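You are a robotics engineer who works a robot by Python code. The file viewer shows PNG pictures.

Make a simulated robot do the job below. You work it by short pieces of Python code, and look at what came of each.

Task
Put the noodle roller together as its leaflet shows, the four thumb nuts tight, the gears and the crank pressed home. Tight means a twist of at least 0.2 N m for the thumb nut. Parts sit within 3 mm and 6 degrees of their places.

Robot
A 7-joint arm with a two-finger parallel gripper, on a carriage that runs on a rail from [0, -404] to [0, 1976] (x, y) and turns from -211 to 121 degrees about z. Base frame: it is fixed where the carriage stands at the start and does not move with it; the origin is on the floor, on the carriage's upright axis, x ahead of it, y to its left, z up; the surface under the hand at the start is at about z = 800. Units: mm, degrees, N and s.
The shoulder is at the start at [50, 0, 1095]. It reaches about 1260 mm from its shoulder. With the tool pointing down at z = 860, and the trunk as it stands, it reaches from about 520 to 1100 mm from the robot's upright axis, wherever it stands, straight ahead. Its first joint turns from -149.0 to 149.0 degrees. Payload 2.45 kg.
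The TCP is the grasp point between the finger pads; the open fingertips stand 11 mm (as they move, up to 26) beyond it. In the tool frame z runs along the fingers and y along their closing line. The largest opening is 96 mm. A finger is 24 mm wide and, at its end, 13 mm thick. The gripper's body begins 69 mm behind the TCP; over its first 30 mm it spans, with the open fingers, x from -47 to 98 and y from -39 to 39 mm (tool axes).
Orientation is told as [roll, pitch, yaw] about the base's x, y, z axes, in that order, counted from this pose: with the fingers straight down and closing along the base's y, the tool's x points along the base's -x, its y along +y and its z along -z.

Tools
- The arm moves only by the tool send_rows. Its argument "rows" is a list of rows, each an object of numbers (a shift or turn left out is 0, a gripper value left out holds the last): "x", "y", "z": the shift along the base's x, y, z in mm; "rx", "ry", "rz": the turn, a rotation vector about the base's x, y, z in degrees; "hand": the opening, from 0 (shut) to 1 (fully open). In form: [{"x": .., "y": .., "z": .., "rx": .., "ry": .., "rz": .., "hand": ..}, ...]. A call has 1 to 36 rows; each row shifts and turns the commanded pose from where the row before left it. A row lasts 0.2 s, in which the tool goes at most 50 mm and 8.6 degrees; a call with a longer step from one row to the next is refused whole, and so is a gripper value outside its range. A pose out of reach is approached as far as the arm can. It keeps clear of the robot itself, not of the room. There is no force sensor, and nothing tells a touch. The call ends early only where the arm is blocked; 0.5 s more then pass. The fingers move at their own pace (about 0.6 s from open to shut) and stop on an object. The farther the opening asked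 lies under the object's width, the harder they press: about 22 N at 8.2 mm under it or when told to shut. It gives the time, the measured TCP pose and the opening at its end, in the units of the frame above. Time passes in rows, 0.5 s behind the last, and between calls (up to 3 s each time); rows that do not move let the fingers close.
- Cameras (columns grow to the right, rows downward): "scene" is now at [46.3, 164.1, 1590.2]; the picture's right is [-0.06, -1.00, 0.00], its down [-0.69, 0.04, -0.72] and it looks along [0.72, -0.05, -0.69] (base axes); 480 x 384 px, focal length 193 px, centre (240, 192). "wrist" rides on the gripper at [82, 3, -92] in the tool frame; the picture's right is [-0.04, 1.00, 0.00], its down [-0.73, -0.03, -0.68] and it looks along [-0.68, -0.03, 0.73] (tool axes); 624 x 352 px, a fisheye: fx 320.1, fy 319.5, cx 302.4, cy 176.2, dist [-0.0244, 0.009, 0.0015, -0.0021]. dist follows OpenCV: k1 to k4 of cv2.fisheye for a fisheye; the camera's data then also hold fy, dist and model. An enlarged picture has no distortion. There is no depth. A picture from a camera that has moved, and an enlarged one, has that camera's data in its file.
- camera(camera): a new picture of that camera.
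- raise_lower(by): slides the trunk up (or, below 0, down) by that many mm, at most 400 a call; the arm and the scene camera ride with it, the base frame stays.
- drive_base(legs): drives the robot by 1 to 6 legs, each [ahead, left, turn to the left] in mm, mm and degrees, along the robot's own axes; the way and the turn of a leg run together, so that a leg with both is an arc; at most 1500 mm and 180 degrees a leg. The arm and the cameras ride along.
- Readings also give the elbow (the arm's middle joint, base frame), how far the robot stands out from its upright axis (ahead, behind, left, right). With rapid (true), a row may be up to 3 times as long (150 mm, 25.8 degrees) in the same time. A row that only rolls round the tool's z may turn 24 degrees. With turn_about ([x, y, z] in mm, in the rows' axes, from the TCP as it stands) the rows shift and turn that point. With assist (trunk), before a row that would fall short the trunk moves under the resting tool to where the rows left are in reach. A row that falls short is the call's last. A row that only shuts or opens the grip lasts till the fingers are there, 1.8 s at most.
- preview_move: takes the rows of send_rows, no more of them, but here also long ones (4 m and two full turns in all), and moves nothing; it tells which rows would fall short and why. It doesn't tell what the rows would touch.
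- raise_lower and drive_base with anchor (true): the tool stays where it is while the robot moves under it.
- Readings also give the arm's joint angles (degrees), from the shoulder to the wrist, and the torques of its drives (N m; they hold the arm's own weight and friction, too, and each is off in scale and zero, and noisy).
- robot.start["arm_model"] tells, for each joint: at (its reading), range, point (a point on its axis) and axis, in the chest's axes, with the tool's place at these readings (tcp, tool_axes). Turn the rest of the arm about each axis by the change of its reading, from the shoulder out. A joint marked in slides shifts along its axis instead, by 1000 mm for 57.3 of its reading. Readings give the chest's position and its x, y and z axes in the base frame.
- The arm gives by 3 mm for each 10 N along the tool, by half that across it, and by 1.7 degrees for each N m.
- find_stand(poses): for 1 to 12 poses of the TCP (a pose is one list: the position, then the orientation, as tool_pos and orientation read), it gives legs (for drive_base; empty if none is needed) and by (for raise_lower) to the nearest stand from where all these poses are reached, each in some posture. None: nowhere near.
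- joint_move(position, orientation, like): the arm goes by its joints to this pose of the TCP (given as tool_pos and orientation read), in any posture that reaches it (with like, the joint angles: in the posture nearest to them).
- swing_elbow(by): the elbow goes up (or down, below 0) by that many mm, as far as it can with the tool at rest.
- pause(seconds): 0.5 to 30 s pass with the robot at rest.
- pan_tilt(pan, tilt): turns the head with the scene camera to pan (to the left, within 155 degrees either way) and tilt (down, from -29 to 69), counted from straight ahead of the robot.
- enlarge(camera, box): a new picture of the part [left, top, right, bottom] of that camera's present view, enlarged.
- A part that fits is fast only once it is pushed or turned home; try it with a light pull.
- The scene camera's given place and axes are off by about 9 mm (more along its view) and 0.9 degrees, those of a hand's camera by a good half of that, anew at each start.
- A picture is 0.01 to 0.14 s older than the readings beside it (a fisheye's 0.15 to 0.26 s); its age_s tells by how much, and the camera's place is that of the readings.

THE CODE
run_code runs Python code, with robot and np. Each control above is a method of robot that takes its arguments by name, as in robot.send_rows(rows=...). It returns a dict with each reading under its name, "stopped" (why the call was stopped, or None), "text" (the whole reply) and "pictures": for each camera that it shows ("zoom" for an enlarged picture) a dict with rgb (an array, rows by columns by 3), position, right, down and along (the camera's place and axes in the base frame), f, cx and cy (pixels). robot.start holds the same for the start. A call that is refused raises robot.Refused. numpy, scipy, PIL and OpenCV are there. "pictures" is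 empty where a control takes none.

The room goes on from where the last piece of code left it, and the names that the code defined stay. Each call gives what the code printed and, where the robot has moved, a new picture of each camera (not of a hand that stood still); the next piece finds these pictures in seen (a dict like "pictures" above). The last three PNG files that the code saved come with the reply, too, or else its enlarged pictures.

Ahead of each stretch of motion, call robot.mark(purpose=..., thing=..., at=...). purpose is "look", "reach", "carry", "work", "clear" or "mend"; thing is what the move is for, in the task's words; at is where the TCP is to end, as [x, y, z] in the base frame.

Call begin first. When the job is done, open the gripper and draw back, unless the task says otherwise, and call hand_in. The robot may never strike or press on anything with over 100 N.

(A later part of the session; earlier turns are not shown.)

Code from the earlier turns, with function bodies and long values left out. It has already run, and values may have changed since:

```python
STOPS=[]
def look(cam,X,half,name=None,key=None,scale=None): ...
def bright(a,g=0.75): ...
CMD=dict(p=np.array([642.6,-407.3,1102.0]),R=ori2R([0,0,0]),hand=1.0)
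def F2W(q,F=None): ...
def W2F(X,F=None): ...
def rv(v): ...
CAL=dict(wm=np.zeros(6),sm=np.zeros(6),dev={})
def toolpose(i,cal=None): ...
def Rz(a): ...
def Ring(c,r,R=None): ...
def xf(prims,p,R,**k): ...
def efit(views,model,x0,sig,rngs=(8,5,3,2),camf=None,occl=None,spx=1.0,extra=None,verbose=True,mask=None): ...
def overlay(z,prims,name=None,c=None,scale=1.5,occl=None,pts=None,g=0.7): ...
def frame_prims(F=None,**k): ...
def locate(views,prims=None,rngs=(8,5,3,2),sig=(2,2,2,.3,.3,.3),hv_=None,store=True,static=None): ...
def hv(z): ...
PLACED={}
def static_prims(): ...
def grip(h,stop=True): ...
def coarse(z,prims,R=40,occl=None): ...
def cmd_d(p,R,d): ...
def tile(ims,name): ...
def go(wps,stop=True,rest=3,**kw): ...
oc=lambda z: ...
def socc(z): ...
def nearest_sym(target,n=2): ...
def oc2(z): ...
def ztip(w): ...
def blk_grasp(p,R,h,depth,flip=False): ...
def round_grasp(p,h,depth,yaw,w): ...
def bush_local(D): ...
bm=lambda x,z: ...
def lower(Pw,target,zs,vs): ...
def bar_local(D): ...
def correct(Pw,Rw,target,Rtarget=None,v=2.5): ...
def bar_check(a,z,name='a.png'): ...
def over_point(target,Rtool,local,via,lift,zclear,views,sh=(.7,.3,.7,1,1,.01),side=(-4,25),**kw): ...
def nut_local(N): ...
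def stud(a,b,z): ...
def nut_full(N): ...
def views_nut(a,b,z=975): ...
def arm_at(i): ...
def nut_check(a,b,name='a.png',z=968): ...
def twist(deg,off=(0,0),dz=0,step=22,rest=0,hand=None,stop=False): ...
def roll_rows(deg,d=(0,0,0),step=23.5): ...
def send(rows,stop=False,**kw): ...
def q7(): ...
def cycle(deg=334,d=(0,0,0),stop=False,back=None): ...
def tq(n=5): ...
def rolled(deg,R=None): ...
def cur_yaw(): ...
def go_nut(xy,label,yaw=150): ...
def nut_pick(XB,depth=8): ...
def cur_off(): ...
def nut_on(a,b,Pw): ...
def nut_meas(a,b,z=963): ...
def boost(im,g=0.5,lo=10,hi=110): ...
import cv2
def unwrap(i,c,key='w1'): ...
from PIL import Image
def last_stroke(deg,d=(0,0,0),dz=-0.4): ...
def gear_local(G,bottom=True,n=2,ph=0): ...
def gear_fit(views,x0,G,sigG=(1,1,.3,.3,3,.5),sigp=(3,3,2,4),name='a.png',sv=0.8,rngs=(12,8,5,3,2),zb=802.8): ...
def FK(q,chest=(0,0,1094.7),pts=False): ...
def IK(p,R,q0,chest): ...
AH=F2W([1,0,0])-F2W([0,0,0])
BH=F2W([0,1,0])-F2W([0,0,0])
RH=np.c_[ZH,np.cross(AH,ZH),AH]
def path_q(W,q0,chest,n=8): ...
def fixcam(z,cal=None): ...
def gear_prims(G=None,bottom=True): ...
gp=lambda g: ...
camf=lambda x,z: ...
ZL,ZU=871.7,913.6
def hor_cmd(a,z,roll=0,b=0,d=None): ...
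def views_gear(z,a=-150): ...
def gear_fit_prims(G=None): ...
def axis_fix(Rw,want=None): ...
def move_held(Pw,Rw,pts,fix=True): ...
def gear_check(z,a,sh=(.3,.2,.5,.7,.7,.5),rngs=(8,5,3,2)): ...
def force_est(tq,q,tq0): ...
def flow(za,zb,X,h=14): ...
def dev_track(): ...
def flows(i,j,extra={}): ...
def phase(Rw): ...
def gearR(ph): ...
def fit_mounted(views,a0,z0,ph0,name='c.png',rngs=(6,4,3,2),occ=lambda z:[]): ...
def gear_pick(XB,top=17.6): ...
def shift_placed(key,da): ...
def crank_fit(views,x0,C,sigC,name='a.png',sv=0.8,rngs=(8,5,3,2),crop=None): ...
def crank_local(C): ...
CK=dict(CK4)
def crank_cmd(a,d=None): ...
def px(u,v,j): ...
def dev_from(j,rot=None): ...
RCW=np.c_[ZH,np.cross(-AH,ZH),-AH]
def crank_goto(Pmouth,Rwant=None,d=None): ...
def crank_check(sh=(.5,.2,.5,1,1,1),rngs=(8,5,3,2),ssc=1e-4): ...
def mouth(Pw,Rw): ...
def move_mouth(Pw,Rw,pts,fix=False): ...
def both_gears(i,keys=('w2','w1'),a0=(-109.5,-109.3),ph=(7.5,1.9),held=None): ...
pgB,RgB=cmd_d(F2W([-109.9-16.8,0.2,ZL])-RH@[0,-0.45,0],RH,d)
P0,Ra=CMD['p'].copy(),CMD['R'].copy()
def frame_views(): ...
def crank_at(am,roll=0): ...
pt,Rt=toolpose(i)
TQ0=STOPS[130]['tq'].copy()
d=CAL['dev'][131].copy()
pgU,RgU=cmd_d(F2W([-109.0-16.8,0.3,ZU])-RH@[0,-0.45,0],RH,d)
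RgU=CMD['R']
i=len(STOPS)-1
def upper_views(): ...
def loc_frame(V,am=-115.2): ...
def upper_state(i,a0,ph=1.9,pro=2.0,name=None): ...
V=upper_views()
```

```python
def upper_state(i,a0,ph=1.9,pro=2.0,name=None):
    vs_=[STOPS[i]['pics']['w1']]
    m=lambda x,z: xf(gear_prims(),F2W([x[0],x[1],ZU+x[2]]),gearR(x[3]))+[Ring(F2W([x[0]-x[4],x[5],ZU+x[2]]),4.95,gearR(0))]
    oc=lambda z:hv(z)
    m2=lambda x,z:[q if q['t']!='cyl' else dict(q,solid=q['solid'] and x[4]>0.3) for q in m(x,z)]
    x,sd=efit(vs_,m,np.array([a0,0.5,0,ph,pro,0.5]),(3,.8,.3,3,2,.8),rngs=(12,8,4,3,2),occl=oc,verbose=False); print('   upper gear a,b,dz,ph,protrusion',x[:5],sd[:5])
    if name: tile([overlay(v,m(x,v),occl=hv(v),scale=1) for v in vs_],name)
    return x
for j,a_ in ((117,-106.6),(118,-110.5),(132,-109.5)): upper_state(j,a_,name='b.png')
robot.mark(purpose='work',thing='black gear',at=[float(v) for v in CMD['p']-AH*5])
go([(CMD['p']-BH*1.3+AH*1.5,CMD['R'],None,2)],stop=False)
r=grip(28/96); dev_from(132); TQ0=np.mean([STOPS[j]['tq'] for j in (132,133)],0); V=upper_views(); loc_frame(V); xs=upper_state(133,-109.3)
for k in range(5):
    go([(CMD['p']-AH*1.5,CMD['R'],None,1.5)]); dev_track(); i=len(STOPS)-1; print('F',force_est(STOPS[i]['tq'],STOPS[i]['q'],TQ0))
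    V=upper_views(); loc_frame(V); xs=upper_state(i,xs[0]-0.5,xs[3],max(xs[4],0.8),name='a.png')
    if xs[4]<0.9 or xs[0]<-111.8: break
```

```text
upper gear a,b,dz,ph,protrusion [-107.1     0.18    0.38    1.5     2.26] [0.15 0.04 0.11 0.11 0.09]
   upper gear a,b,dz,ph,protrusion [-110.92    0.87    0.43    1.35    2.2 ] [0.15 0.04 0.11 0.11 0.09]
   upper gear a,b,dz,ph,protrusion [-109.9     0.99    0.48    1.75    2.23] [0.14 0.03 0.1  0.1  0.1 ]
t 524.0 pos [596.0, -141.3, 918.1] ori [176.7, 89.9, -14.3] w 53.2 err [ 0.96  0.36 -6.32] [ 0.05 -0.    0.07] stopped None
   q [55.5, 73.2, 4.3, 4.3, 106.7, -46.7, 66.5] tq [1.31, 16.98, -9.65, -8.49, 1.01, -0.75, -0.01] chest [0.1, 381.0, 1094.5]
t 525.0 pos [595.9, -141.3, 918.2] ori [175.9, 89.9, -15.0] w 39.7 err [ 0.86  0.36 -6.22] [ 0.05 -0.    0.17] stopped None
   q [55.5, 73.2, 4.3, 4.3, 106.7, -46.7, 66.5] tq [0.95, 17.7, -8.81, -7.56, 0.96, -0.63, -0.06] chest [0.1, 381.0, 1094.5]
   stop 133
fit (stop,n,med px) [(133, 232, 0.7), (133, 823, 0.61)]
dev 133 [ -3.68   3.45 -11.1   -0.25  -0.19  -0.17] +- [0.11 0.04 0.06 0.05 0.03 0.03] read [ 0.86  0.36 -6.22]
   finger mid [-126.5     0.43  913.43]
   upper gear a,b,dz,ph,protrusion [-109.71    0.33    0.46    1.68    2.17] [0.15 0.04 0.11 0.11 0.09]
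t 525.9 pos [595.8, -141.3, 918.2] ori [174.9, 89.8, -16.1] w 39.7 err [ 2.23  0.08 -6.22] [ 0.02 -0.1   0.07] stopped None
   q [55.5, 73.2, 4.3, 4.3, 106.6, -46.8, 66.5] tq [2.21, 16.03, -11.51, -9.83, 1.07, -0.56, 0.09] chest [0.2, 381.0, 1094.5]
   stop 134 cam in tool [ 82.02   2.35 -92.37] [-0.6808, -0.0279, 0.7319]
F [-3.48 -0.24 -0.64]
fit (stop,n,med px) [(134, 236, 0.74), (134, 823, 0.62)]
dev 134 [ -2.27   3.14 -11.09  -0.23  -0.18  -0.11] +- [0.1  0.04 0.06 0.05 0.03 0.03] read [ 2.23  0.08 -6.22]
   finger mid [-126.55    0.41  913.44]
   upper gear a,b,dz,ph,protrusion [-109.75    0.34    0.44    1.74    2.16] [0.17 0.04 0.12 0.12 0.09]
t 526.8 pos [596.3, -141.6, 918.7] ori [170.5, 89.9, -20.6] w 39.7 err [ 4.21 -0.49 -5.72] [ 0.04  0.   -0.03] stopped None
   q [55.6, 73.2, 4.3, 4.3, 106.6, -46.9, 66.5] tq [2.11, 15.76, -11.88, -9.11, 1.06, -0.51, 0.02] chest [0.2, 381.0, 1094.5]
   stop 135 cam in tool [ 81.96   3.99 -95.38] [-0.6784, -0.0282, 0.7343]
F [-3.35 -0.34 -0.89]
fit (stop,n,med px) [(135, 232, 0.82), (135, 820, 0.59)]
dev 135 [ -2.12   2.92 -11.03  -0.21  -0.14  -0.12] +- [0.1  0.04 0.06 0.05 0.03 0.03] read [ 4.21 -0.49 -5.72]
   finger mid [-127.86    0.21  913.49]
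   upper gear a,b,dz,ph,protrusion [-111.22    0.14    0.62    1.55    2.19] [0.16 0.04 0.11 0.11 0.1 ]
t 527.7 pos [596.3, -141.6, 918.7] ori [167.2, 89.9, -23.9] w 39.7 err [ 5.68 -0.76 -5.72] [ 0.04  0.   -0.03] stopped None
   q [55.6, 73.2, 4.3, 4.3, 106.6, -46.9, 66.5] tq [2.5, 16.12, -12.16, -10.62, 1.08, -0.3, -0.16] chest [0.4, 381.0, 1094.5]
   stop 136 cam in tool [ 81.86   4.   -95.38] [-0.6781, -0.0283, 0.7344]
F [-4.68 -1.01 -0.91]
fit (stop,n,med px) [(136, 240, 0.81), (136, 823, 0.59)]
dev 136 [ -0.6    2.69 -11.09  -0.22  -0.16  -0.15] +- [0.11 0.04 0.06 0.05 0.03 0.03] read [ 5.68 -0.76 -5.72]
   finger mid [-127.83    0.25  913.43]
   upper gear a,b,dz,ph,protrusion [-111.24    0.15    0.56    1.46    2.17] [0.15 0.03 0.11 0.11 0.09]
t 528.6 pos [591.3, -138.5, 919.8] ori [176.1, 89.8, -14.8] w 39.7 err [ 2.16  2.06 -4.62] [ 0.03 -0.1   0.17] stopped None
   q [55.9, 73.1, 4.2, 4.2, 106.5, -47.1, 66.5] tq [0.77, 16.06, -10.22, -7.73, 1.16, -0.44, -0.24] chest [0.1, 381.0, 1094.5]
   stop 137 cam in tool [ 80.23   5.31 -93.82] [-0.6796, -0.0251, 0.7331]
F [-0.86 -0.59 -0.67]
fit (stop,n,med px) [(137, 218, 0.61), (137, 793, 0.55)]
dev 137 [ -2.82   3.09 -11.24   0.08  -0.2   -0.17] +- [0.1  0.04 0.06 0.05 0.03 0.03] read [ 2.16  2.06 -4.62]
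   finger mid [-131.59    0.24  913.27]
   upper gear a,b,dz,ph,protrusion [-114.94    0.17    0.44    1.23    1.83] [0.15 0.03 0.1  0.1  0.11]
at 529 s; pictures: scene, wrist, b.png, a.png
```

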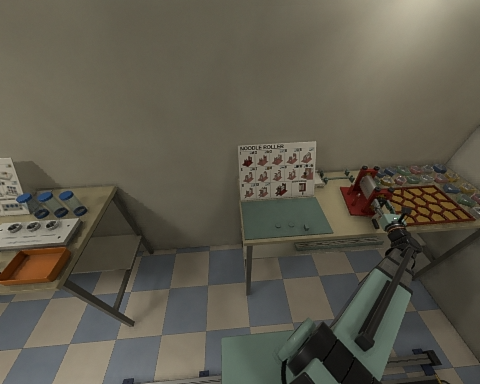

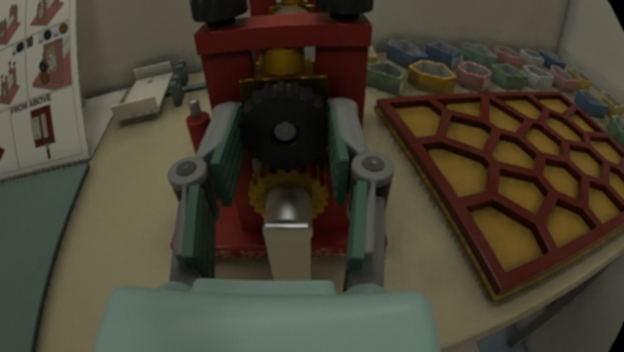

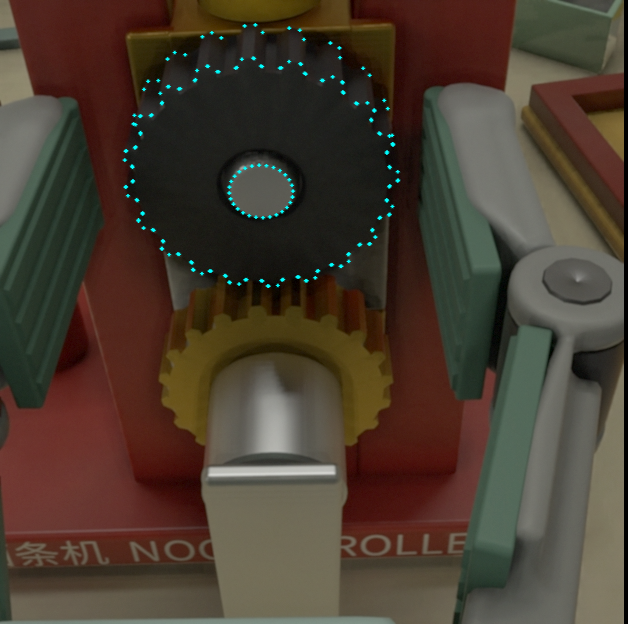

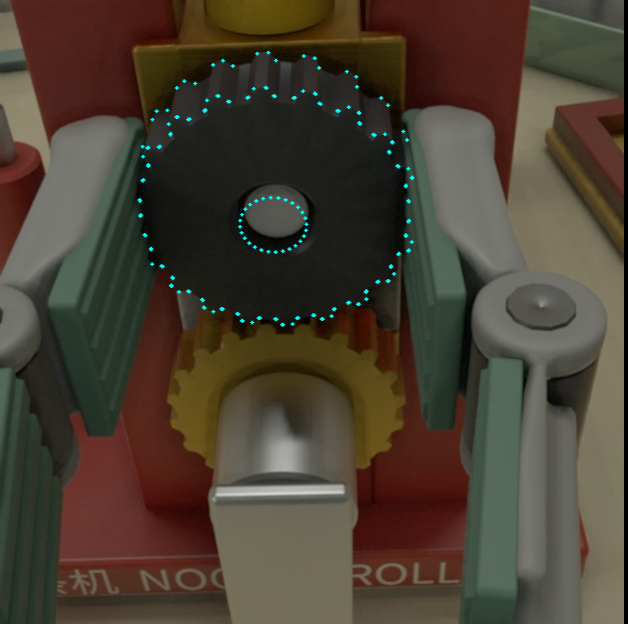

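```python
robot.mark(purpose='mend',thing='black gear',at=[float(v) for v in CMD['p']+AH*8])
P0=CMD['p'].copy(); R=CMD['R']
go([(P0-AH*7.0,R,None,3.5),(P0+AH*4,R,None,5),(P0+AH*12.5,R,None,2.5)]); dev_track(); i=len(STOPS)-1; print('F',force_est(STOPS[i]['tq'],STOPS[i]['q'],TQ0))
V=upper_views(); loc_frame(V); xs=upper_state(i,-107.2,1.3,2.2,name='a.png')
```

```text
t 531.4 pos [599.4, -142.0, 918.2] ori [62.5, 89.9, -128.6] w 39.7 err [-2.03  0.84 -6.22] [ 0.    0.16 -0.03] stopped None
   q [55.3, 73.3, 4.4, 4.4, 106.5, -46.4, 66.6] tq [-2.27, 18.89, -2.8, -1.08, 1.61, -0.71, -0.05] chest [-0.4, 381.9, 1094.6]
   stop 138 cam in tool [ 81.62   2.41 -93.78] [-0.677, -0.0271, 0.7355]
F [ 9.24 -1.1   2.12]
fit (stop,n,med px) [(138, 229, 0.81), (138, 823, 0.58)]
dev 138 [ -7.52   3.94 -10.97  -0.32  -0.06  -0.2 ] +- [0.1  0.03 0.06 0.04 0.03 0.03] read [-2.03  0.84 -6.22]
   finger mid [-123.86    0.2   913.52]
   upper gear a,b,dz,ph,protrusion [-107.1     0.12    0.58    1.57    2.21] [0.16 0.04 0.11 0.11 0.1 ]
at 531 s; pictures: scene, wrist, a.png
```

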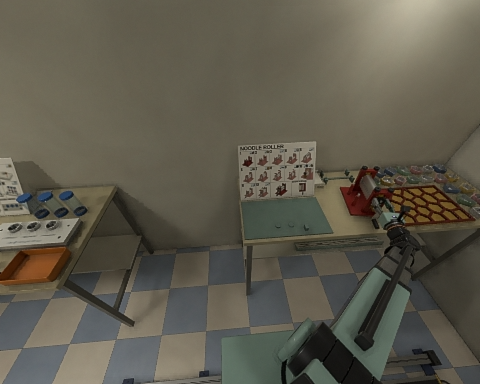

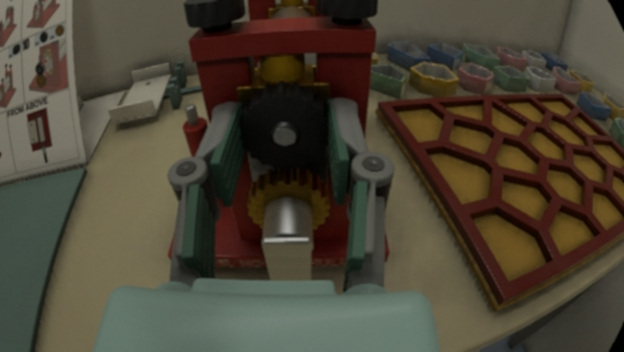

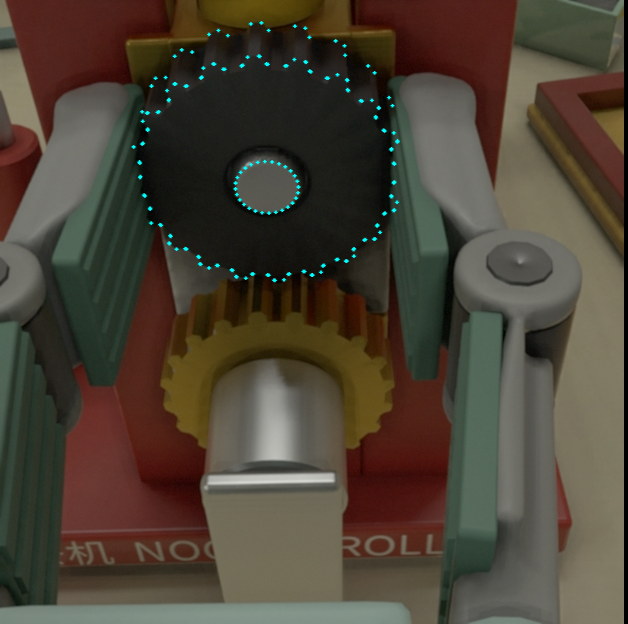

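```python
robot.mark(purpose='work',thing='black gear',at=[float(v) for v in CMD['p']-AH*10])
go([(CMD['p']-AH*4,R,None,4)],stop=False); grip(48/96,stop=False)
P0=CMD['p'].copy()
go([(P0-AH*12,R,None,6)],stop=False); grip(16/96); dev_from(133); i0=len(STOPS)-1; V=upper_views(); loc_frame(V); upper_state(i0,-107.1,1.5,2.2)
bg=look('scene',F2W([-60,-40,850]),190,None,'bg')
gap=-107.1-(W2F(toolpose(i0)[0])[0]+26.3); print('gap',gap); TQ0=STOPS[i0]['tq'].copy()
go([(CMD['p']+AH*(gap+13),R,None,2.5)]); dev_track(); i=len(STOPS)-1; print('F',force_est(STOPS[i]['tq'],STOPS[i]['q'],TQ0))
V=upper_views(); loc_frame(V); xs=upper_state(i,-107.0,1.5,2.3,name='a.png')
bg2=look('scene',F2W([-60,-40,850]),190,None,'bg')
def frame_moved(za,zb):
    for nm_,X in dict(nutNL=stud(-1,1,974),nutNR=stud(-1,-1,974),peg=F2W([-42.2,68.4,890]),base=F2W([-105,93,805]),honey1=F2W([-60,-110,810]),honey2=F2W([20,-120,810])).items(): print('   ',nm_,flow(za,zb,X,12))
frame_moved(bg,bg2)
```

```text
t 531.9 pos [599.4, -141.9, 918.2] ori [156.2, 90.1, -34.9] w 39.7 err [ 1.9   0.21 -6.22] [ 0.14  0.18 -0.03] stopped None
   q [55.3, 73.3, 4.4, 4.4, 106.7, -46.4, 66.5] tq [1.36, 17.61, -7.94, -6.99, 1.22, -0.82, -0.14] chest [0.1, 381.7, 1094.6]
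t 532.4 pos [599.5, -141.9, 918.2] ori [156.2, 89.9, -35.0] w 47.4 err [ 2.    0.21 -6.22] [ 0.02  0.01 -0.13] stopped None
   q [55.3, 73.3, 4.4, 4.4, 106.6, -46.5, 66.6] tq [1.91, 17.12, -9.66, -7.29, 1.19, -0.45, -0.11] chest [0.2, 382.1, 1095.5]
t 533.8 pos [586.7, -138.3, 919.4] ori [152.3, 90.0, -38.9] w 47.4 err [ 1.    1.63 -5.02] [ 0.08  0.1  -0.13] stopped None
   q [56.1, 73.0, 4.1, 4.1, 106.4, -47.3, 66.5] tq [1.84, 16.8, -9.35, -7.1, 1.02, -0.44, -0.05] chest [0.2, 382.1, 1095.5]
t 534.8 pos [586.0, -138.9, 918.5] ori [165.0, 89.9, -25.9] w 15.6 err [ 0.3   1.03 -5.92] [0.04 0.01 0.17] stopped None
   q [56.2, 73.0, 4.1, 4.1, 106.4, -47.5, 66.6] tq [-0.01, 17.74, -7.38, -5.03, 1.16, -0.32, -0.05] chest [-0.1, 382.2, 1095.5]
   stop 139
fit (stop,n,med px) [(139, 193, 0.66), (139, 772, 0.52)]
dev 139 [ -4.36   4.74 -10.95  -0.05  -0.18  -0.28] +- [0.1  0.04 0.06 0.03 0.02 0.03] read [ 0.3   1.03 -5.92]
   finger mid [-136.9     1.54  913.57]
   upper gear a,b,dz,ph,protrusion [-106.83   -0.27    0.34    1.71    2.3 ] [0.24 0.05 0.13 0.15 0.12]
gap 3.502296563091349
t 537.3 pos [593.5, -140.4, 918.6] ori [50.5, 89.9, -140.4] w 16.3 err [-8.43  2.53 -5.82] [0.02 0.17 0.17] stopped None
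   q [55.6, 73.2, 4.3, 4.3, 106.3, -46.9, 66.7] tq [-6.55, 21.01, 5.16, 6.27, 1.49, -0.49, -0.05] chest [-0.3, 381.5, 1094.6]
   stop 140 cam in tool [ 83.4    0.83 -92.12] [-0.6771, -0.0292, 0.7354]
F [17.48 -0.46  1.96]
fit (stop,n,med px) [(140, 111, 0.76), (140, 750, 0.6)]
dev 140 [-19.55   9.15 -10.67   0.12  -0.07  -0.57] +- [0.12 0.05 0.08 0.04 0.03 0.03] read [-8.43  2.53 -5.82]
   finger mid [-136.14    3.01  913.8 ]
   upper gear a,b,dz,ph,protrusion [-106.16    0.66    0.15    1.71    2.21] [0.23 0.05 0.14 0.15 0.12]
    nutNL (array([-3.24, -6.63], dtype=float32), 6.81)
    nutNR (array([-3.98, -7.16], dtype=float32), 7.25)
    peg (array([-2.6 , -5.59], dtype=float32), 6.41)
    base (array([-1.2 , -5.67], dtype=float32), 5.63)
    honey1 (array([-5.96, -8.95], dtype=float32), 10.1)
    honey2 (array([-5.49, -7.83], dtype=float32), 9.97)
at 537 s; pictures: scene, wrist, a.png
```

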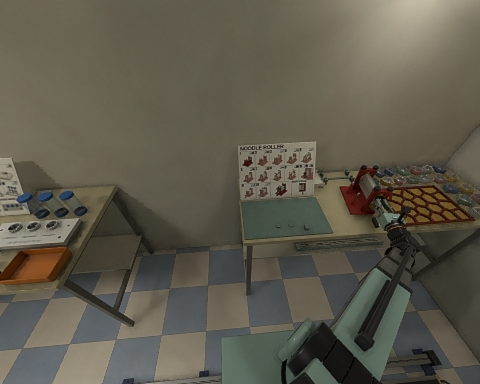

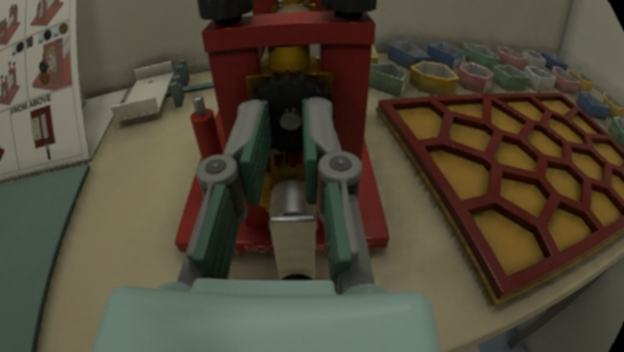

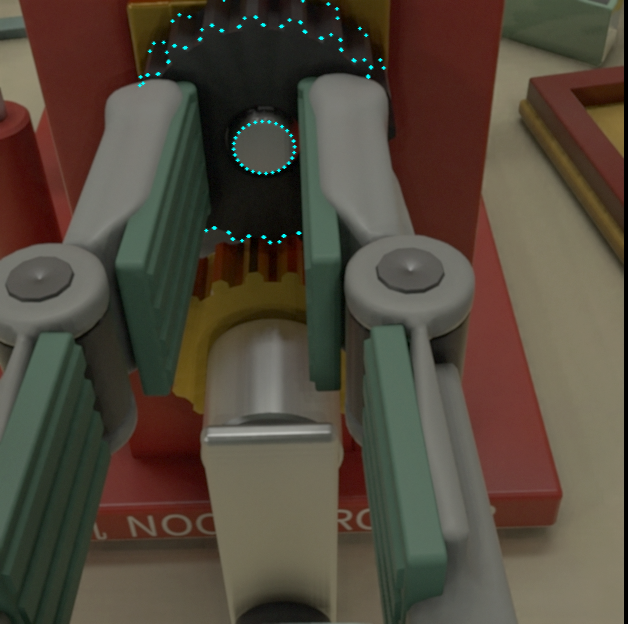

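```python
print(bg['cx'],bg['cy'],bg2['cx'],bg2['cy'],bg['f'],bg2['f'])
def aligned(za,zb):
    M=np.float32([[za['f']/zb['f'],0,za['cx']-zb['cx']*za['f']/zb['f']],[0,za['f']/zb['f'],za['cy']-zb['cy']*za['f']/zb['f']]])
    return dict(zb,rgb=cv2.warpAffine(zb['rgb'],M,za['rgb'].shape[1::-1],flags=cv2.INTER_CUBIC),cx=za['cx'],cy=za['cy'],f=za['f'])
b2=aligned(bg,bg2); frame_moved(bg,b2)
g=lambda z:cv2.cvtColor(z['rgb'],cv2.COLOR_RGB2GRAY).astype(float)
A,B=g(bg),g(b2); B*=A.mean()/B.mean()
Image.fromarray(np.clip(np.dstack([A,B,B])*1.8,0,255).astype(np.uint8)).resize((1200,960),Image.BICUBIC).save('b.png')
```

```text
-622.4 88.1 -622.4 88.1 1212.4 1212.4
    nutNL (array([-3.24, -6.63], dtype=float32), 6.81)
    nutNR (array([-3.98, -7.16], dtype=float32), 7.25)
    peg (array([-2.6 , -5.59], dtype=float32), 6.41)
    base (array([-1.2 , -5.67], dtype=float32), 5.63)
    honey1 (array([-5.96, -8.95], dtype=float32), 10.1)
    honey2 (array([-5.49, -7.83], dtype=float32), 9.97)
at 537 s; pictures: b.png
```

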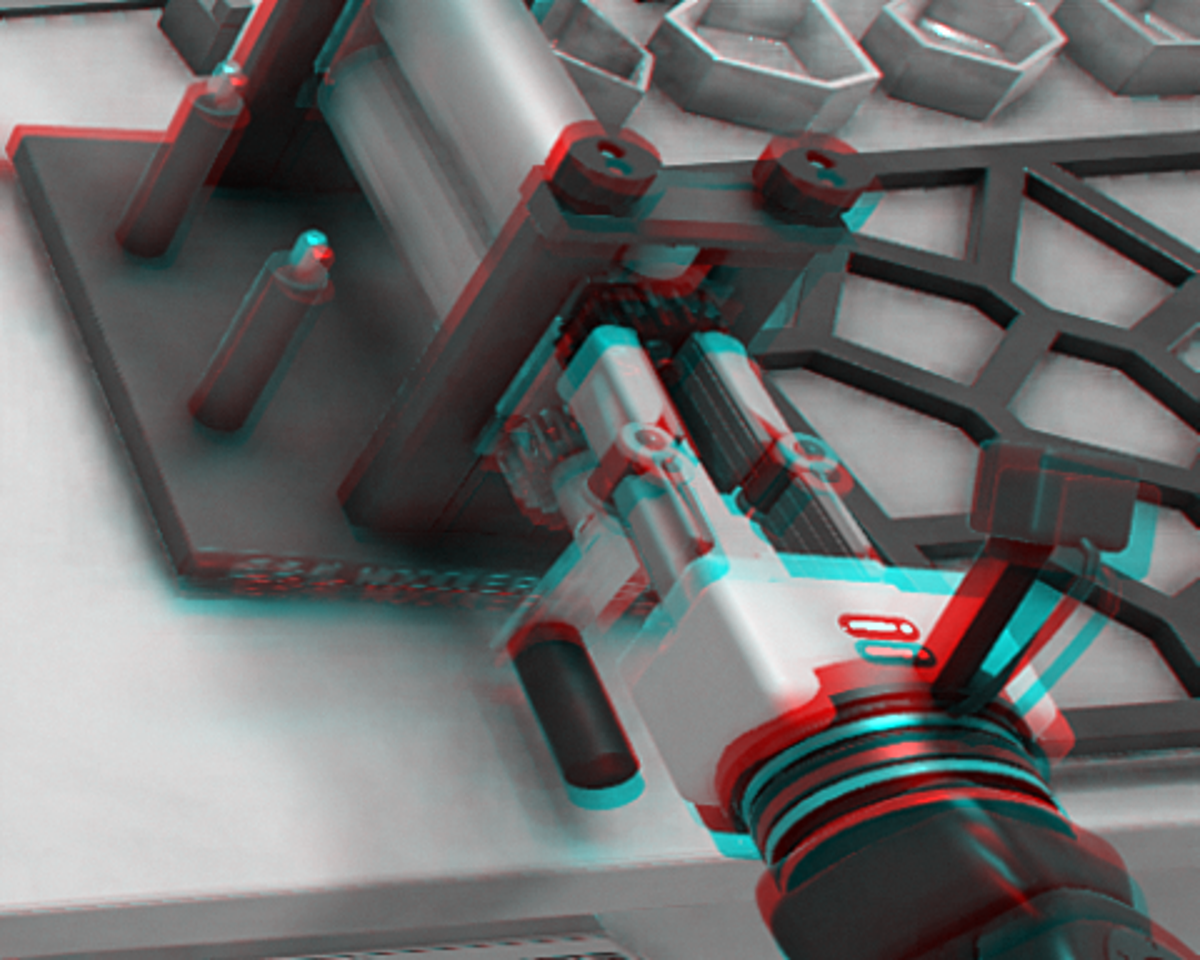

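```python
R=CMD['R']; robot.mark(purpose='work',thing='black gear',at=[float(v) for v in CMD['p']+AH*3.5])
go([(CMD['p']-AH*10,R,None,5)],stop=False); grip(52/96,stop=False)
go([(CMD['p']+AH*13.5-BH*1.8,R,None,5)]); dev_from(140); i=len(STOPS)-1
V=upper_views(); loc_frame(V); xs=upper_state(i,-107.0,1.5,2.2,name='a.png')
def recal_scene(key='s2',am=None):
    v=STOPS[-1]['pics'][key]; fixed=[q for k_,v_ in PLACED.items() if k_ not in('gearL','roll1','gearU','roll2') for q in v_]+frame_prims()
    occ=hv(v)+[dict(q,use=False) for q in (crank_at(am) if am else [])+PLACED['gearL']+PLACED['gearU']+PLACED['roll1']+PLACED['roll2']]
    d,px=coarse(v,fixed,30,occ); sm0=CAL['sm'].copy(); sm0[:3]-=d
    x,sd=efit([v],lambda x,z:fixed,sm0,(4,4,2,.15,.15,.4),rngs=(6,4,3,2),camf=lambda x,z: fixcam(z,dict(CAL,sm=x)),occl=lambda z:occ); print('sm',CAL['sm'],'->',x); CAL['sm']=x
    tile([overlay(v,fixed,occl=occ,scale=1.6)],'b.png')
SM_before_slide=CAL['sm'].copy(); recal_scene(am=-115)
```

```text
t 538.4 pos [593.0, -140.6, 918.6] ori [56.9, 90.0, -134.0] w 15.6 err [ 0.91  0.51 -5.82] [0.08 0.1  0.17] stopped None
   q [55.7, 73.2, 4.3, 4.3, 106.3, -47.0, 66.7] tq [0.56, 17.56, -8.11, -6.21, 1.37, -0.48, -0.2] chest [-0.5, 382.1, 1095.2]
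t 539.2 pos [594.5, -139.1, 919.6] ori [78.7, 90.0, -113.0] w 51.8 err [ 2.41  2.01 -4.82] [ 0.08  0.09 -0.63] stopped None
   q [55.5, 73.2, 4.3, 4.3, 106.8, -46.3, 66.4] tq [1.77, 16.57, -10.06, -8.6, 1.05, -0.5, 0.02] chest [-0.3, 382.1, 1095.2]
t 540.9 pos [607.0, -145.4, 920.1] ori [105.7, 89.9, -85.7] w 51.8 err [ 1.96 -0.06 -4.32] [-0.02  0.09 -0.33] stopped None
   q [54.7, 73.5, 4.6, 4.6, 106.9, -45.5, 66.5] tq [-0.05, 17.08, -9.34, -8.16, 1.02, -0.47, -0.11] chest [-0.3, 382.1, 1095.2]
   stop 141 cam in tool [ 81.14   3.18 -92.48] [-0.6789, -0.0277, 0.7337]
fit (stop,n,med px) [(141, 209, 0.82), (141, 813, 0.54)]
dev 141 [-10.05   6.32 -10.62  -0.37  -0.04  -1.11] +- [0.11 0.04 0.07 0.04 0.03 0.03] read [ 1.96 -0.06 -4.32]
   finger mid [-122.78   -0.03  913.87]
   upper gear a,b,dz,ph,protrusion [-107.61    1.18    0.66    1.6     2.24] [0.17 0.04 0.12 0.12 0.1 ]
fit (stop,n,med px) [(141, 472, 0.55)]
sm [-6.38 14.59 -5.62  0.61  0.06 -0.55] -> [ -7.56  17.8  -10.19   0.71  -0.16  -0.98]
at 541 s; pictures: scene, wrist, a.png, b.png
```

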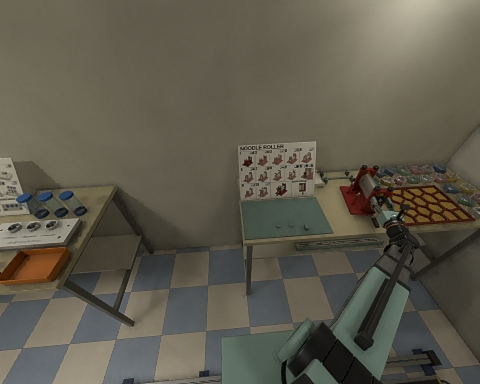

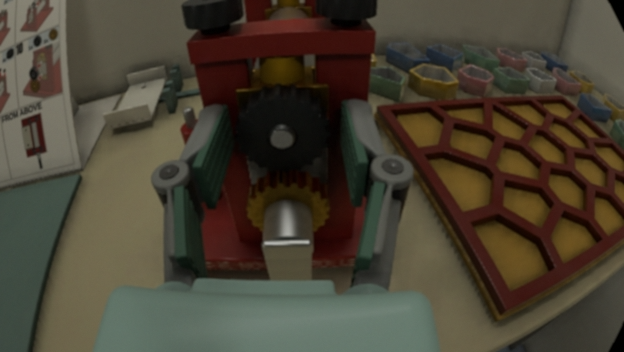

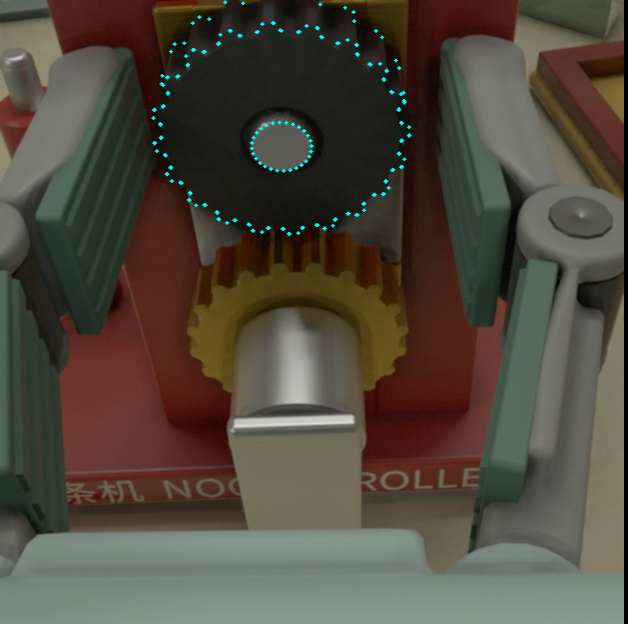

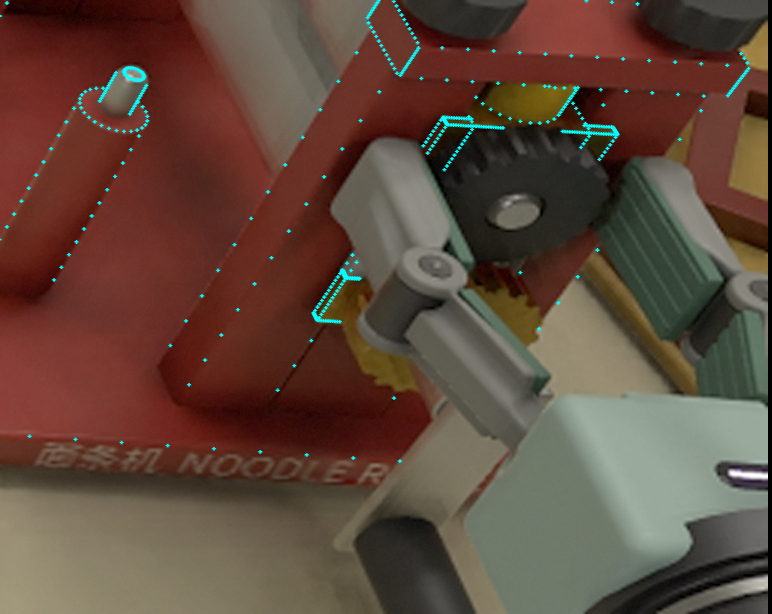

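```python
TQ0=STOPS[141]['tq'].copy()
go([(CMD['p']+BH*0.8-AH*0.8,R,None,2)],stop=False); grip(28/96,stop=False)
def step(d,v=2,state=True,a0=None):
    global xs
    go([(CMD['p']+AH*d,CMD['R'],None,v)]); dev_track(); i=len(STOPS)-1; print('F',force_est(STOPS[i]['tq'],STOPS[i]['q'],TQ0))
    V=upper_views(); loc_frame(V); xs=upper_state(i,xs[0] if a0 is None else a0,xs[3],max(xs[4],0.8),name='a.png')
step(8.0,a0=-107.1)
step(-12.5,v=3,a0=-109.5)
```

```text
t 541.5 pos [607.8, -144.2, 918.3] ori [95.3, 90.0, -96.3] w 51.8 err [ 3.4   0.21 -6.12] [ 0.08  0.09 -0.53] stopped None
   q [54.7, 73.5, 4.5, 4.5, 107.0, -45.5, 66.5] tq [0.65, 17.36, -9.03, -7.23, 1.18, -0.28, -0.13] chest [-0.3, 382.1, 1095.2]
t 542.2 pos [607.6, -143.9, 918.3] ori [78.2, 89.9, -113.2] w 39.7 err [ 3.2   0.51 -6.12] [-0.01  0.13 -0.33] stopped None
   q [54.7, 73.5, 4.5, 4.5, 106.9, -45.5, 66.5] tq [2.21, 18.44, -8.18, -6.93, 1.17, -0.44, 0.06] chest [-0.4, 382.2, 1095.2]
t 544.1 pos [607.8, -144.4, 918.4] ori [-12.0, 89.9, 156.5] w 39.7 err [-4.47  1.47 -6.02] [ 0.12  0.19 -0.43] stopped None
   q [54.7, 73.5, 4.6, 4.6, 106.8, -45.5, 66.7] tq [-4.61, 21.5, 1.02, 1.76, 1.49, -0.65, -0.03] chest [-1.5, 382.3, 1094.9]
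   stop 142 cam in tool [ 82.94   3.81 -93.25] [-0.6783, -0.0287, 0.7342]
F [14.31 -1.16  3.26]
fit (stop,n,med px) [(142, 181, 0.54), (142, 800, 0.52)]
dev 142 [-17.42   8.17 -10.92  -0.52  -0.05  -1.29] +- [0.1  0.04 0.07 0.04 0.03 0.03] read [-4.47  1.47 -6.02]
   finger mid [-123.16    1.18  913.59]
   upper gear a,b,dz,ph,protrusion [-107.56    1.07    0.31    1.67    2.31] [0.18 0.04 0.13 0.13 0.1 ]
t 546.2 pos [603.3, -141.9, 919.9] ori [130.2, 90.0, -61.3] w 39.7 err [ 3.32  1.69 -4.52] [ 0.08  0.09 -0.43] stopped None
   q [55.0, 73.4, 4.4, 4.4, 106.9, -45.8, 66.4] tq [2.14, 16.87, -11.15, -10.04, 0.78, -0.34, 0.05] chest [-1.0, 381.4, 1094.7]
   stop 143 cam in tool [ 81.     4.15 -93.65] [-0.6775, -0.0294, 0.7349]
F [-3.65 -0.34 -0.87]
fit (stop,n,med px) [(143, 174, 0.71), (143, 792, 0.49)]
dev 143 [ -8.07   6.65 -10.96   0.1   -0.19  -1.18] +- [0.11 0.04 0.07 0.05 0.03 0.03] read [ 3.32  1.69 -4.52]
   finger mid [-126.2     1.43  913.56]
   upper gear a,b,dz,ph,protrusion [-110.8     1.34    0.4     0.83    2.24] [0.16 0.04 0.12 0.12 0.09]
at 546 s; pictures: scene, wrist, a.png
```

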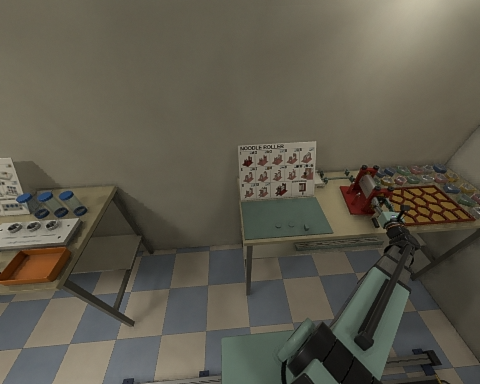

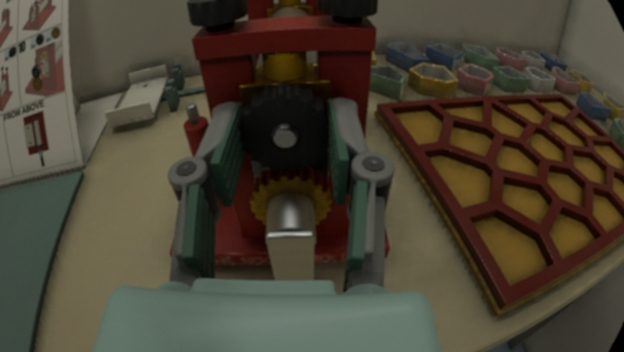

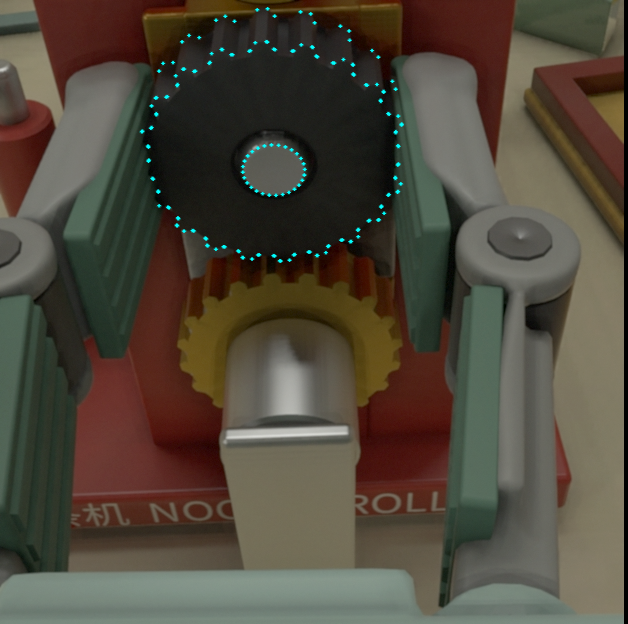

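```python
step(-1.7,v=1.7,a0=-111.3)
```

```text
t 547.5 pos [603.2, -141.9, 919.9] ori [134.0, 90.1, -57.4] w 39.7 err [ 4.9   1.38 -4.52] [ 0.16  0.15 -0.33] stopped None
   q [55.0, 73.4, 4.4, 4.4, 106.9, -45.9, 66.5] tq [4.68, 15.35, -14.04, -12.18, 0.84, -0.38, 0.01] chest [-0.7, 381.4, 1094.7]
   stop 144 cam in tool [ 80.79   3.99 -93.74] [-0.6766, -0.0282, 0.7358]
F [-8.21 -0.41 -1.02]
fit (stop,n,med px) [(144, 191, 0.52), (144, 808, 0.53)]
dev 144 [ -6.54   6.37 -11.04   0.07  -0.2   -1.12] +- [0.11 0.04 0.07 0.05 0.03 0.03] read [ 4.9   1.38 -4.52]
   finger mid [-126.34    1.46  913.48]
   upper gear a,b,dz,ph,protrusion [-110.99    1.35    0.37    0.88    2.24] [0.16 0.04 0.11 0.12 0.09]
at 548 s; pictures: scene, wrist, a.png
```

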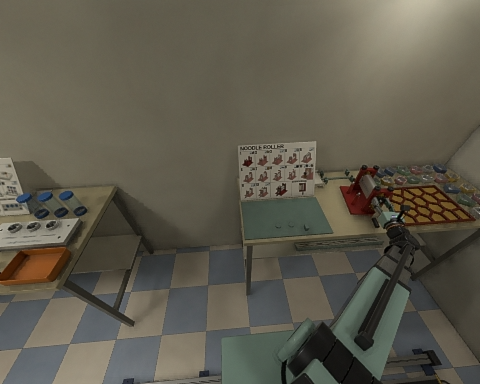

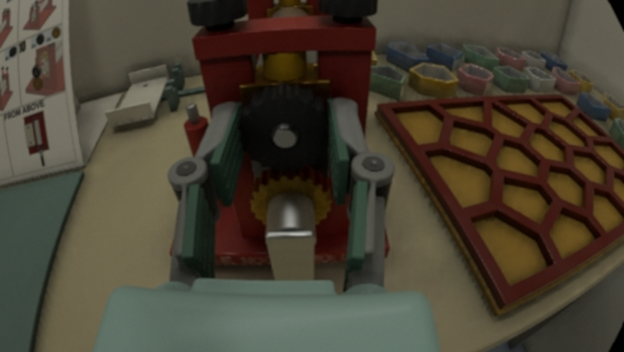

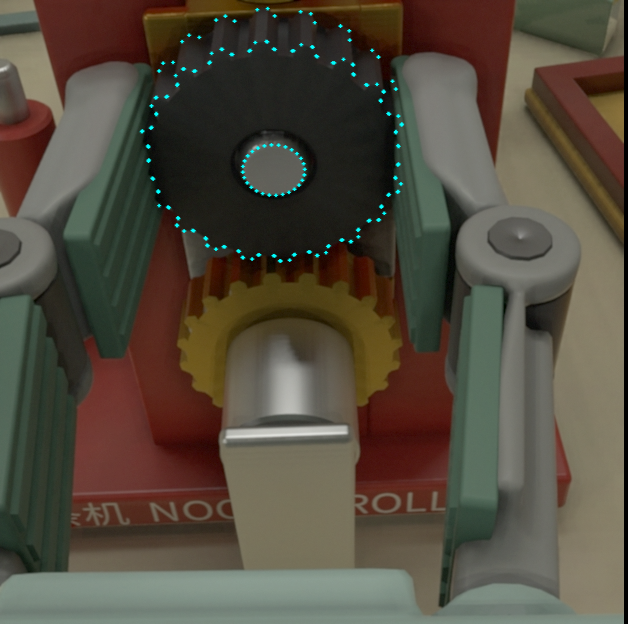

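```python
go([(CMD['p']+AH*6.2,R,None,3)],stop=False)
robot.mark(purpose='clear',thing='black gear',at=[float(v) for v in CMD['p']-AH*3])
grip(54/96,stop=False)
d=np.r_[-8.3,4.0,-11.7,-0.2,-0.4,-0.2]
pgB,_=cmd_d(F2W([-114-16.8,0.3,ZL])-RH@[0,-0.45,0],RH,d); R=rv(np.array([0,0,0.4]))@CMD['R']
robot.mark(purpose='mend',thing='brass gear',at=[float(v) for v in pgB])
P0=CMD['p'].copy(); print(pgB-P0)
go([(P0+(pgB-P0)*0.25-AH*3,R,None,12),(pgB,R,None,12)]); i=len(STOPS)-1; CAL['dev'][i]=d.copy()
def lower_state(i,a0,ph=7.8,am=-115.2,name='a.png'):
    vs_=[STOPS[i]['pics']['w1']]
    Rc=lambda x: rv(AH*x[6])@rv(BH*x[7])@RCW
    m=lambda x,z: xf(gear_prims(),F2W([x[0],x[1],ZL-0.2]),gearR(x[2]))+xf(gear_prims(),F2W([x[3],x[8],ZU]),gearR(x[4]))+xf(crank_local(CK),F2W([x[5],x[1],ZL-0.2])+Rc(x)[:,2]*CK['H'],Rc(x))
    x,sd=efit(vs_,m,np.array([a0,0.3,ph,-109.3,1.2,am,0,0,0.5]),(3,.7,3,2,3,3,3,2,.7),rngs=(12,8,4,3,2),occl=hv,verbose=False); print('   brass a,b,ph',x[:3],'black a,ph',x[3:5],'crank mouth,roll,tilt',x[5:8],'+-',sd[[0,3,5]])
    if name: tile([overlay(v,m(x,v),occl=hv(v),scale=1) for v in vs_],name)
    return x
V=frame_views(); loc_frame(V); xl=lower_state(i,-114)
```

```text
t 548.4 pos [603.5, -141.8, 919.9] ori [178.8, 90.0, -12.7] w 39.7 err [-0.9   2.61 -4.52] [ 0.08  0.09 -0.43] stopped None
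   q [54.9, 73.3, 4.5, 4.5, 107.0, -45.7, 66.3] tq [-0.2, 14.6, -6.61, -4.18, 0.57, -0.36, -0.14] chest [-1.3, 381.7, 1095.1]
t 549.2 pos [607.4, -142.8, 918.3] ori [-164.6, 90.0, 4.3] w 53.5 err [ 3.    1.61 -6.12] [ 0.08  0.1  -0.03] stopped None
   q [54.8, 73.4, 4.6, 4.6, 106.9, -46.0, 66.5] tq [2.11, 16.78, -9.36, -7.83, 0.96, -0.68, -0.05] chest [-0.8, 381.6, 1095.1]
[ -9.04   2.6  -41.02]
t 551.1 pos [599.3, -139.6, 876.7] ori [-167.7, 89.9, 1.4] w 53.5 err [ 3.94  2.21 -6.7 ] [ 0.08 -0.   -0.23] stopped None
   q [55.3, 69.6, 4.7, 4.7, 109.9, -47.7, 61.8] tq [1.15, 17.57, -12.03, -10.06, 0.94, -0.61, -0.03] chest [-0.8, 381.6, 1095.1]
   stop 145 cam in tool [ 83.16   4.2  -93.75] [-0.6794, -0.026, 0.7333]
fit (stop,n,med px) [(145, 160, 0.63), (145, 567, 0.54)]
dev 145 [ -7.75   6.31 -12.63  -0.69  -0.52  -0.37] +- [0.13 0.07 0.07 0.04 0.05 0.05] read [ 3.94  2.21 -6.7 ]
   finger mid [-130.67    2.48  871.03]
   brass a,b,ph [-115.06    0.14    6.73] black a,ph [-109.57    1.75] crank mouth,roll,tilt [-115.84   -0.55   -3.46] +- [0.07 0.08 0.12]
at 551 s; pictures: scene, wrist, a.png
```

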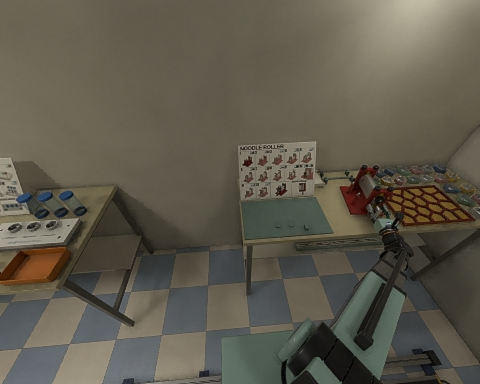

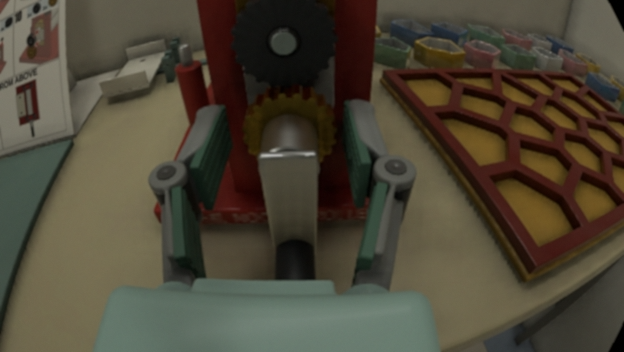

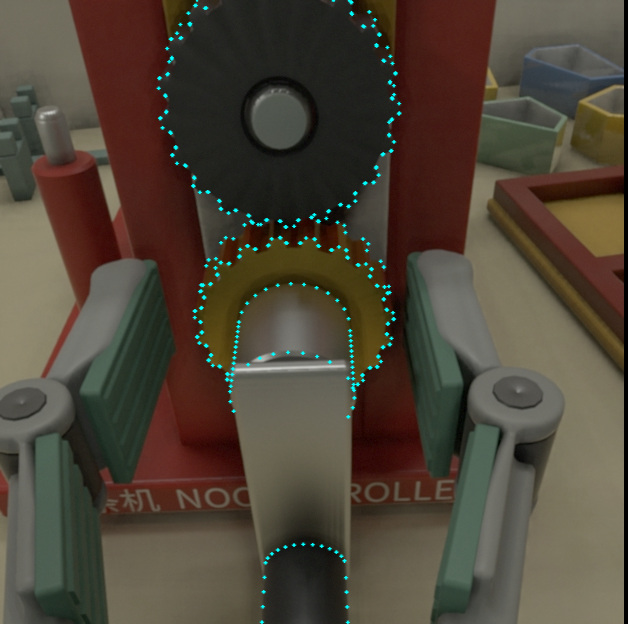

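```python
go([(CMD['p']-BH*2.2-AH*1.2+[0,0,0.4],R,None,2.5)],stop=False); grip(28/96,stop=False); TQ0=STOPS[145]['tq'].copy()
def lstep(d,v=2,a0=None,am=None):
    global xl
    go([(CMD['p']+AH*d,CMD['R'],None,v)]); dev_track(); i=len(STOPS)-1; print('F',force_est(STOPS[i]['tq'],STOPS[i]['q'],TQ0))
    am=xl[5] if am is None else am
    V=frame_views(); loc_frame(V,am); xl=lower_state(i,xl[0]+d if a0 is None else a0,xl[2],am)
PLACED['gearU']=xf(gear_prims(),F2W([-109.4,0.4,ZU]),gearR(1.6))
lstep(-6.0,v=3,a0=-120.3,am=-121)
lstep(9.5,v=4,a0=-112)
```

```text
t 552.1 pos [596.9, -142.3, 876.7] ori [-176.0, 89.9, -7.0] w 53.5 err [ 3.12  1.46 -7.1 ] [ 0.07 -0.   -0.33] stopped None
   q [55.6, 69.6, 4.7, 4.7, 109.7, -47.9, 62.0] tq [1.61, 16.88, -12.66, -8.66, 0.84, -0.71, 0.1] chest [-0.8, 381.6, 1095.1]
t 552.8 pos [596.8, -142.4, 876.6] ori [-174.0, 90.0, -4.9] w 39.5 err [ 3.02  1.36 -7.2 ] [ 0.08  0.1  -0.23] stopped None
   q [55.6, 69.6, 4.7, 4.7, 109.7, -47.9, 62.0] tq [2.12, 17.94, -11.55, -9.99, 1.1, -0.75, -0.05] chest [-0.8, 381.6, 1095.1]
t 554.3 pos [591.0, -141.6, 878.8] ori [-19.5, 90.0, 149.4] w 39.5 err [ 3.12  1.06 -5.  ] [ 0.08  0.1  -0.43] stopped None
   q [56.0, 69.6, 4.6, 4.6, 109.4, -48.2, 62.1] tq [2.0, 18.15, -13.8, -10.87, 1.36, -0.92, -0.01] chest [0.0, 380.9, 1095.1]
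   stop 146 cam in tool [ 81.4    2.5  -93.77] [-0.679, -0.028, 0.7336]
F [-1.28  0.07  2.34]
fit (stop,n,med px) [(146, 185, 0.49), (146, 594, 0.63)]
dev 146 [ -7.77   6.91 -12.27  -0.12  -0.61  -0.76] +- [0.13 0.08 0.07 0.04 0.05 0.05] read [ 3.12  1.06 -5.  ]
   finger mid [-138.      0.74  871.79]
   brass a,b,ph [-121.02    0.53    4.75] black a,ph [-109.74    1.36] crank mouth,roll,tilt [-121.1     1.48   -5.1 ] +- [0.09 0.09 0.12]
t 555.8 pos [599.4, -142.1, 878.8] ori [178.4, 90.0, -12.5] w 39.5 err [ 2.18  2.29 -5.  ] [ 0.08  0.1  -0.23] stopped None
   q [55.4, 69.8, 4.8, 4.8, 109.6, -47.8, 62.2] tq [2.07, 17.73, -10.58, -9.13, 1.35, -0.52, -0.06] chest [-0.3, 381.1, 1095.1]
   stop 147 cam in tool [ 81.2    3.61 -92.79] [-0.6782, -0.0272, 0.7344]
F [ 0.5  -1.43  1.28]
fit (stop,n,med px) [(147, 167, 0.73), (147, 572, 0.63)]
dev 147 [ -8.98   6.59 -12.47  -0.33  -0.85  -0.53] +- [0.14 0.1  0.08 0.05 0.07 0.06] read [ 2.18  2.29 -5.  ]
   finger mid [-129.64    0.28  871.68]
   brass a,b,ph [-112.93    0.12    4.68] black a,ph [-109.81    1.48] crank mouth,roll,tilt [-120.74    1.43   -5.4 ] +- [0.11 0.09 0.13]
at 556 s; pictures: scene, wrist, a.png
```

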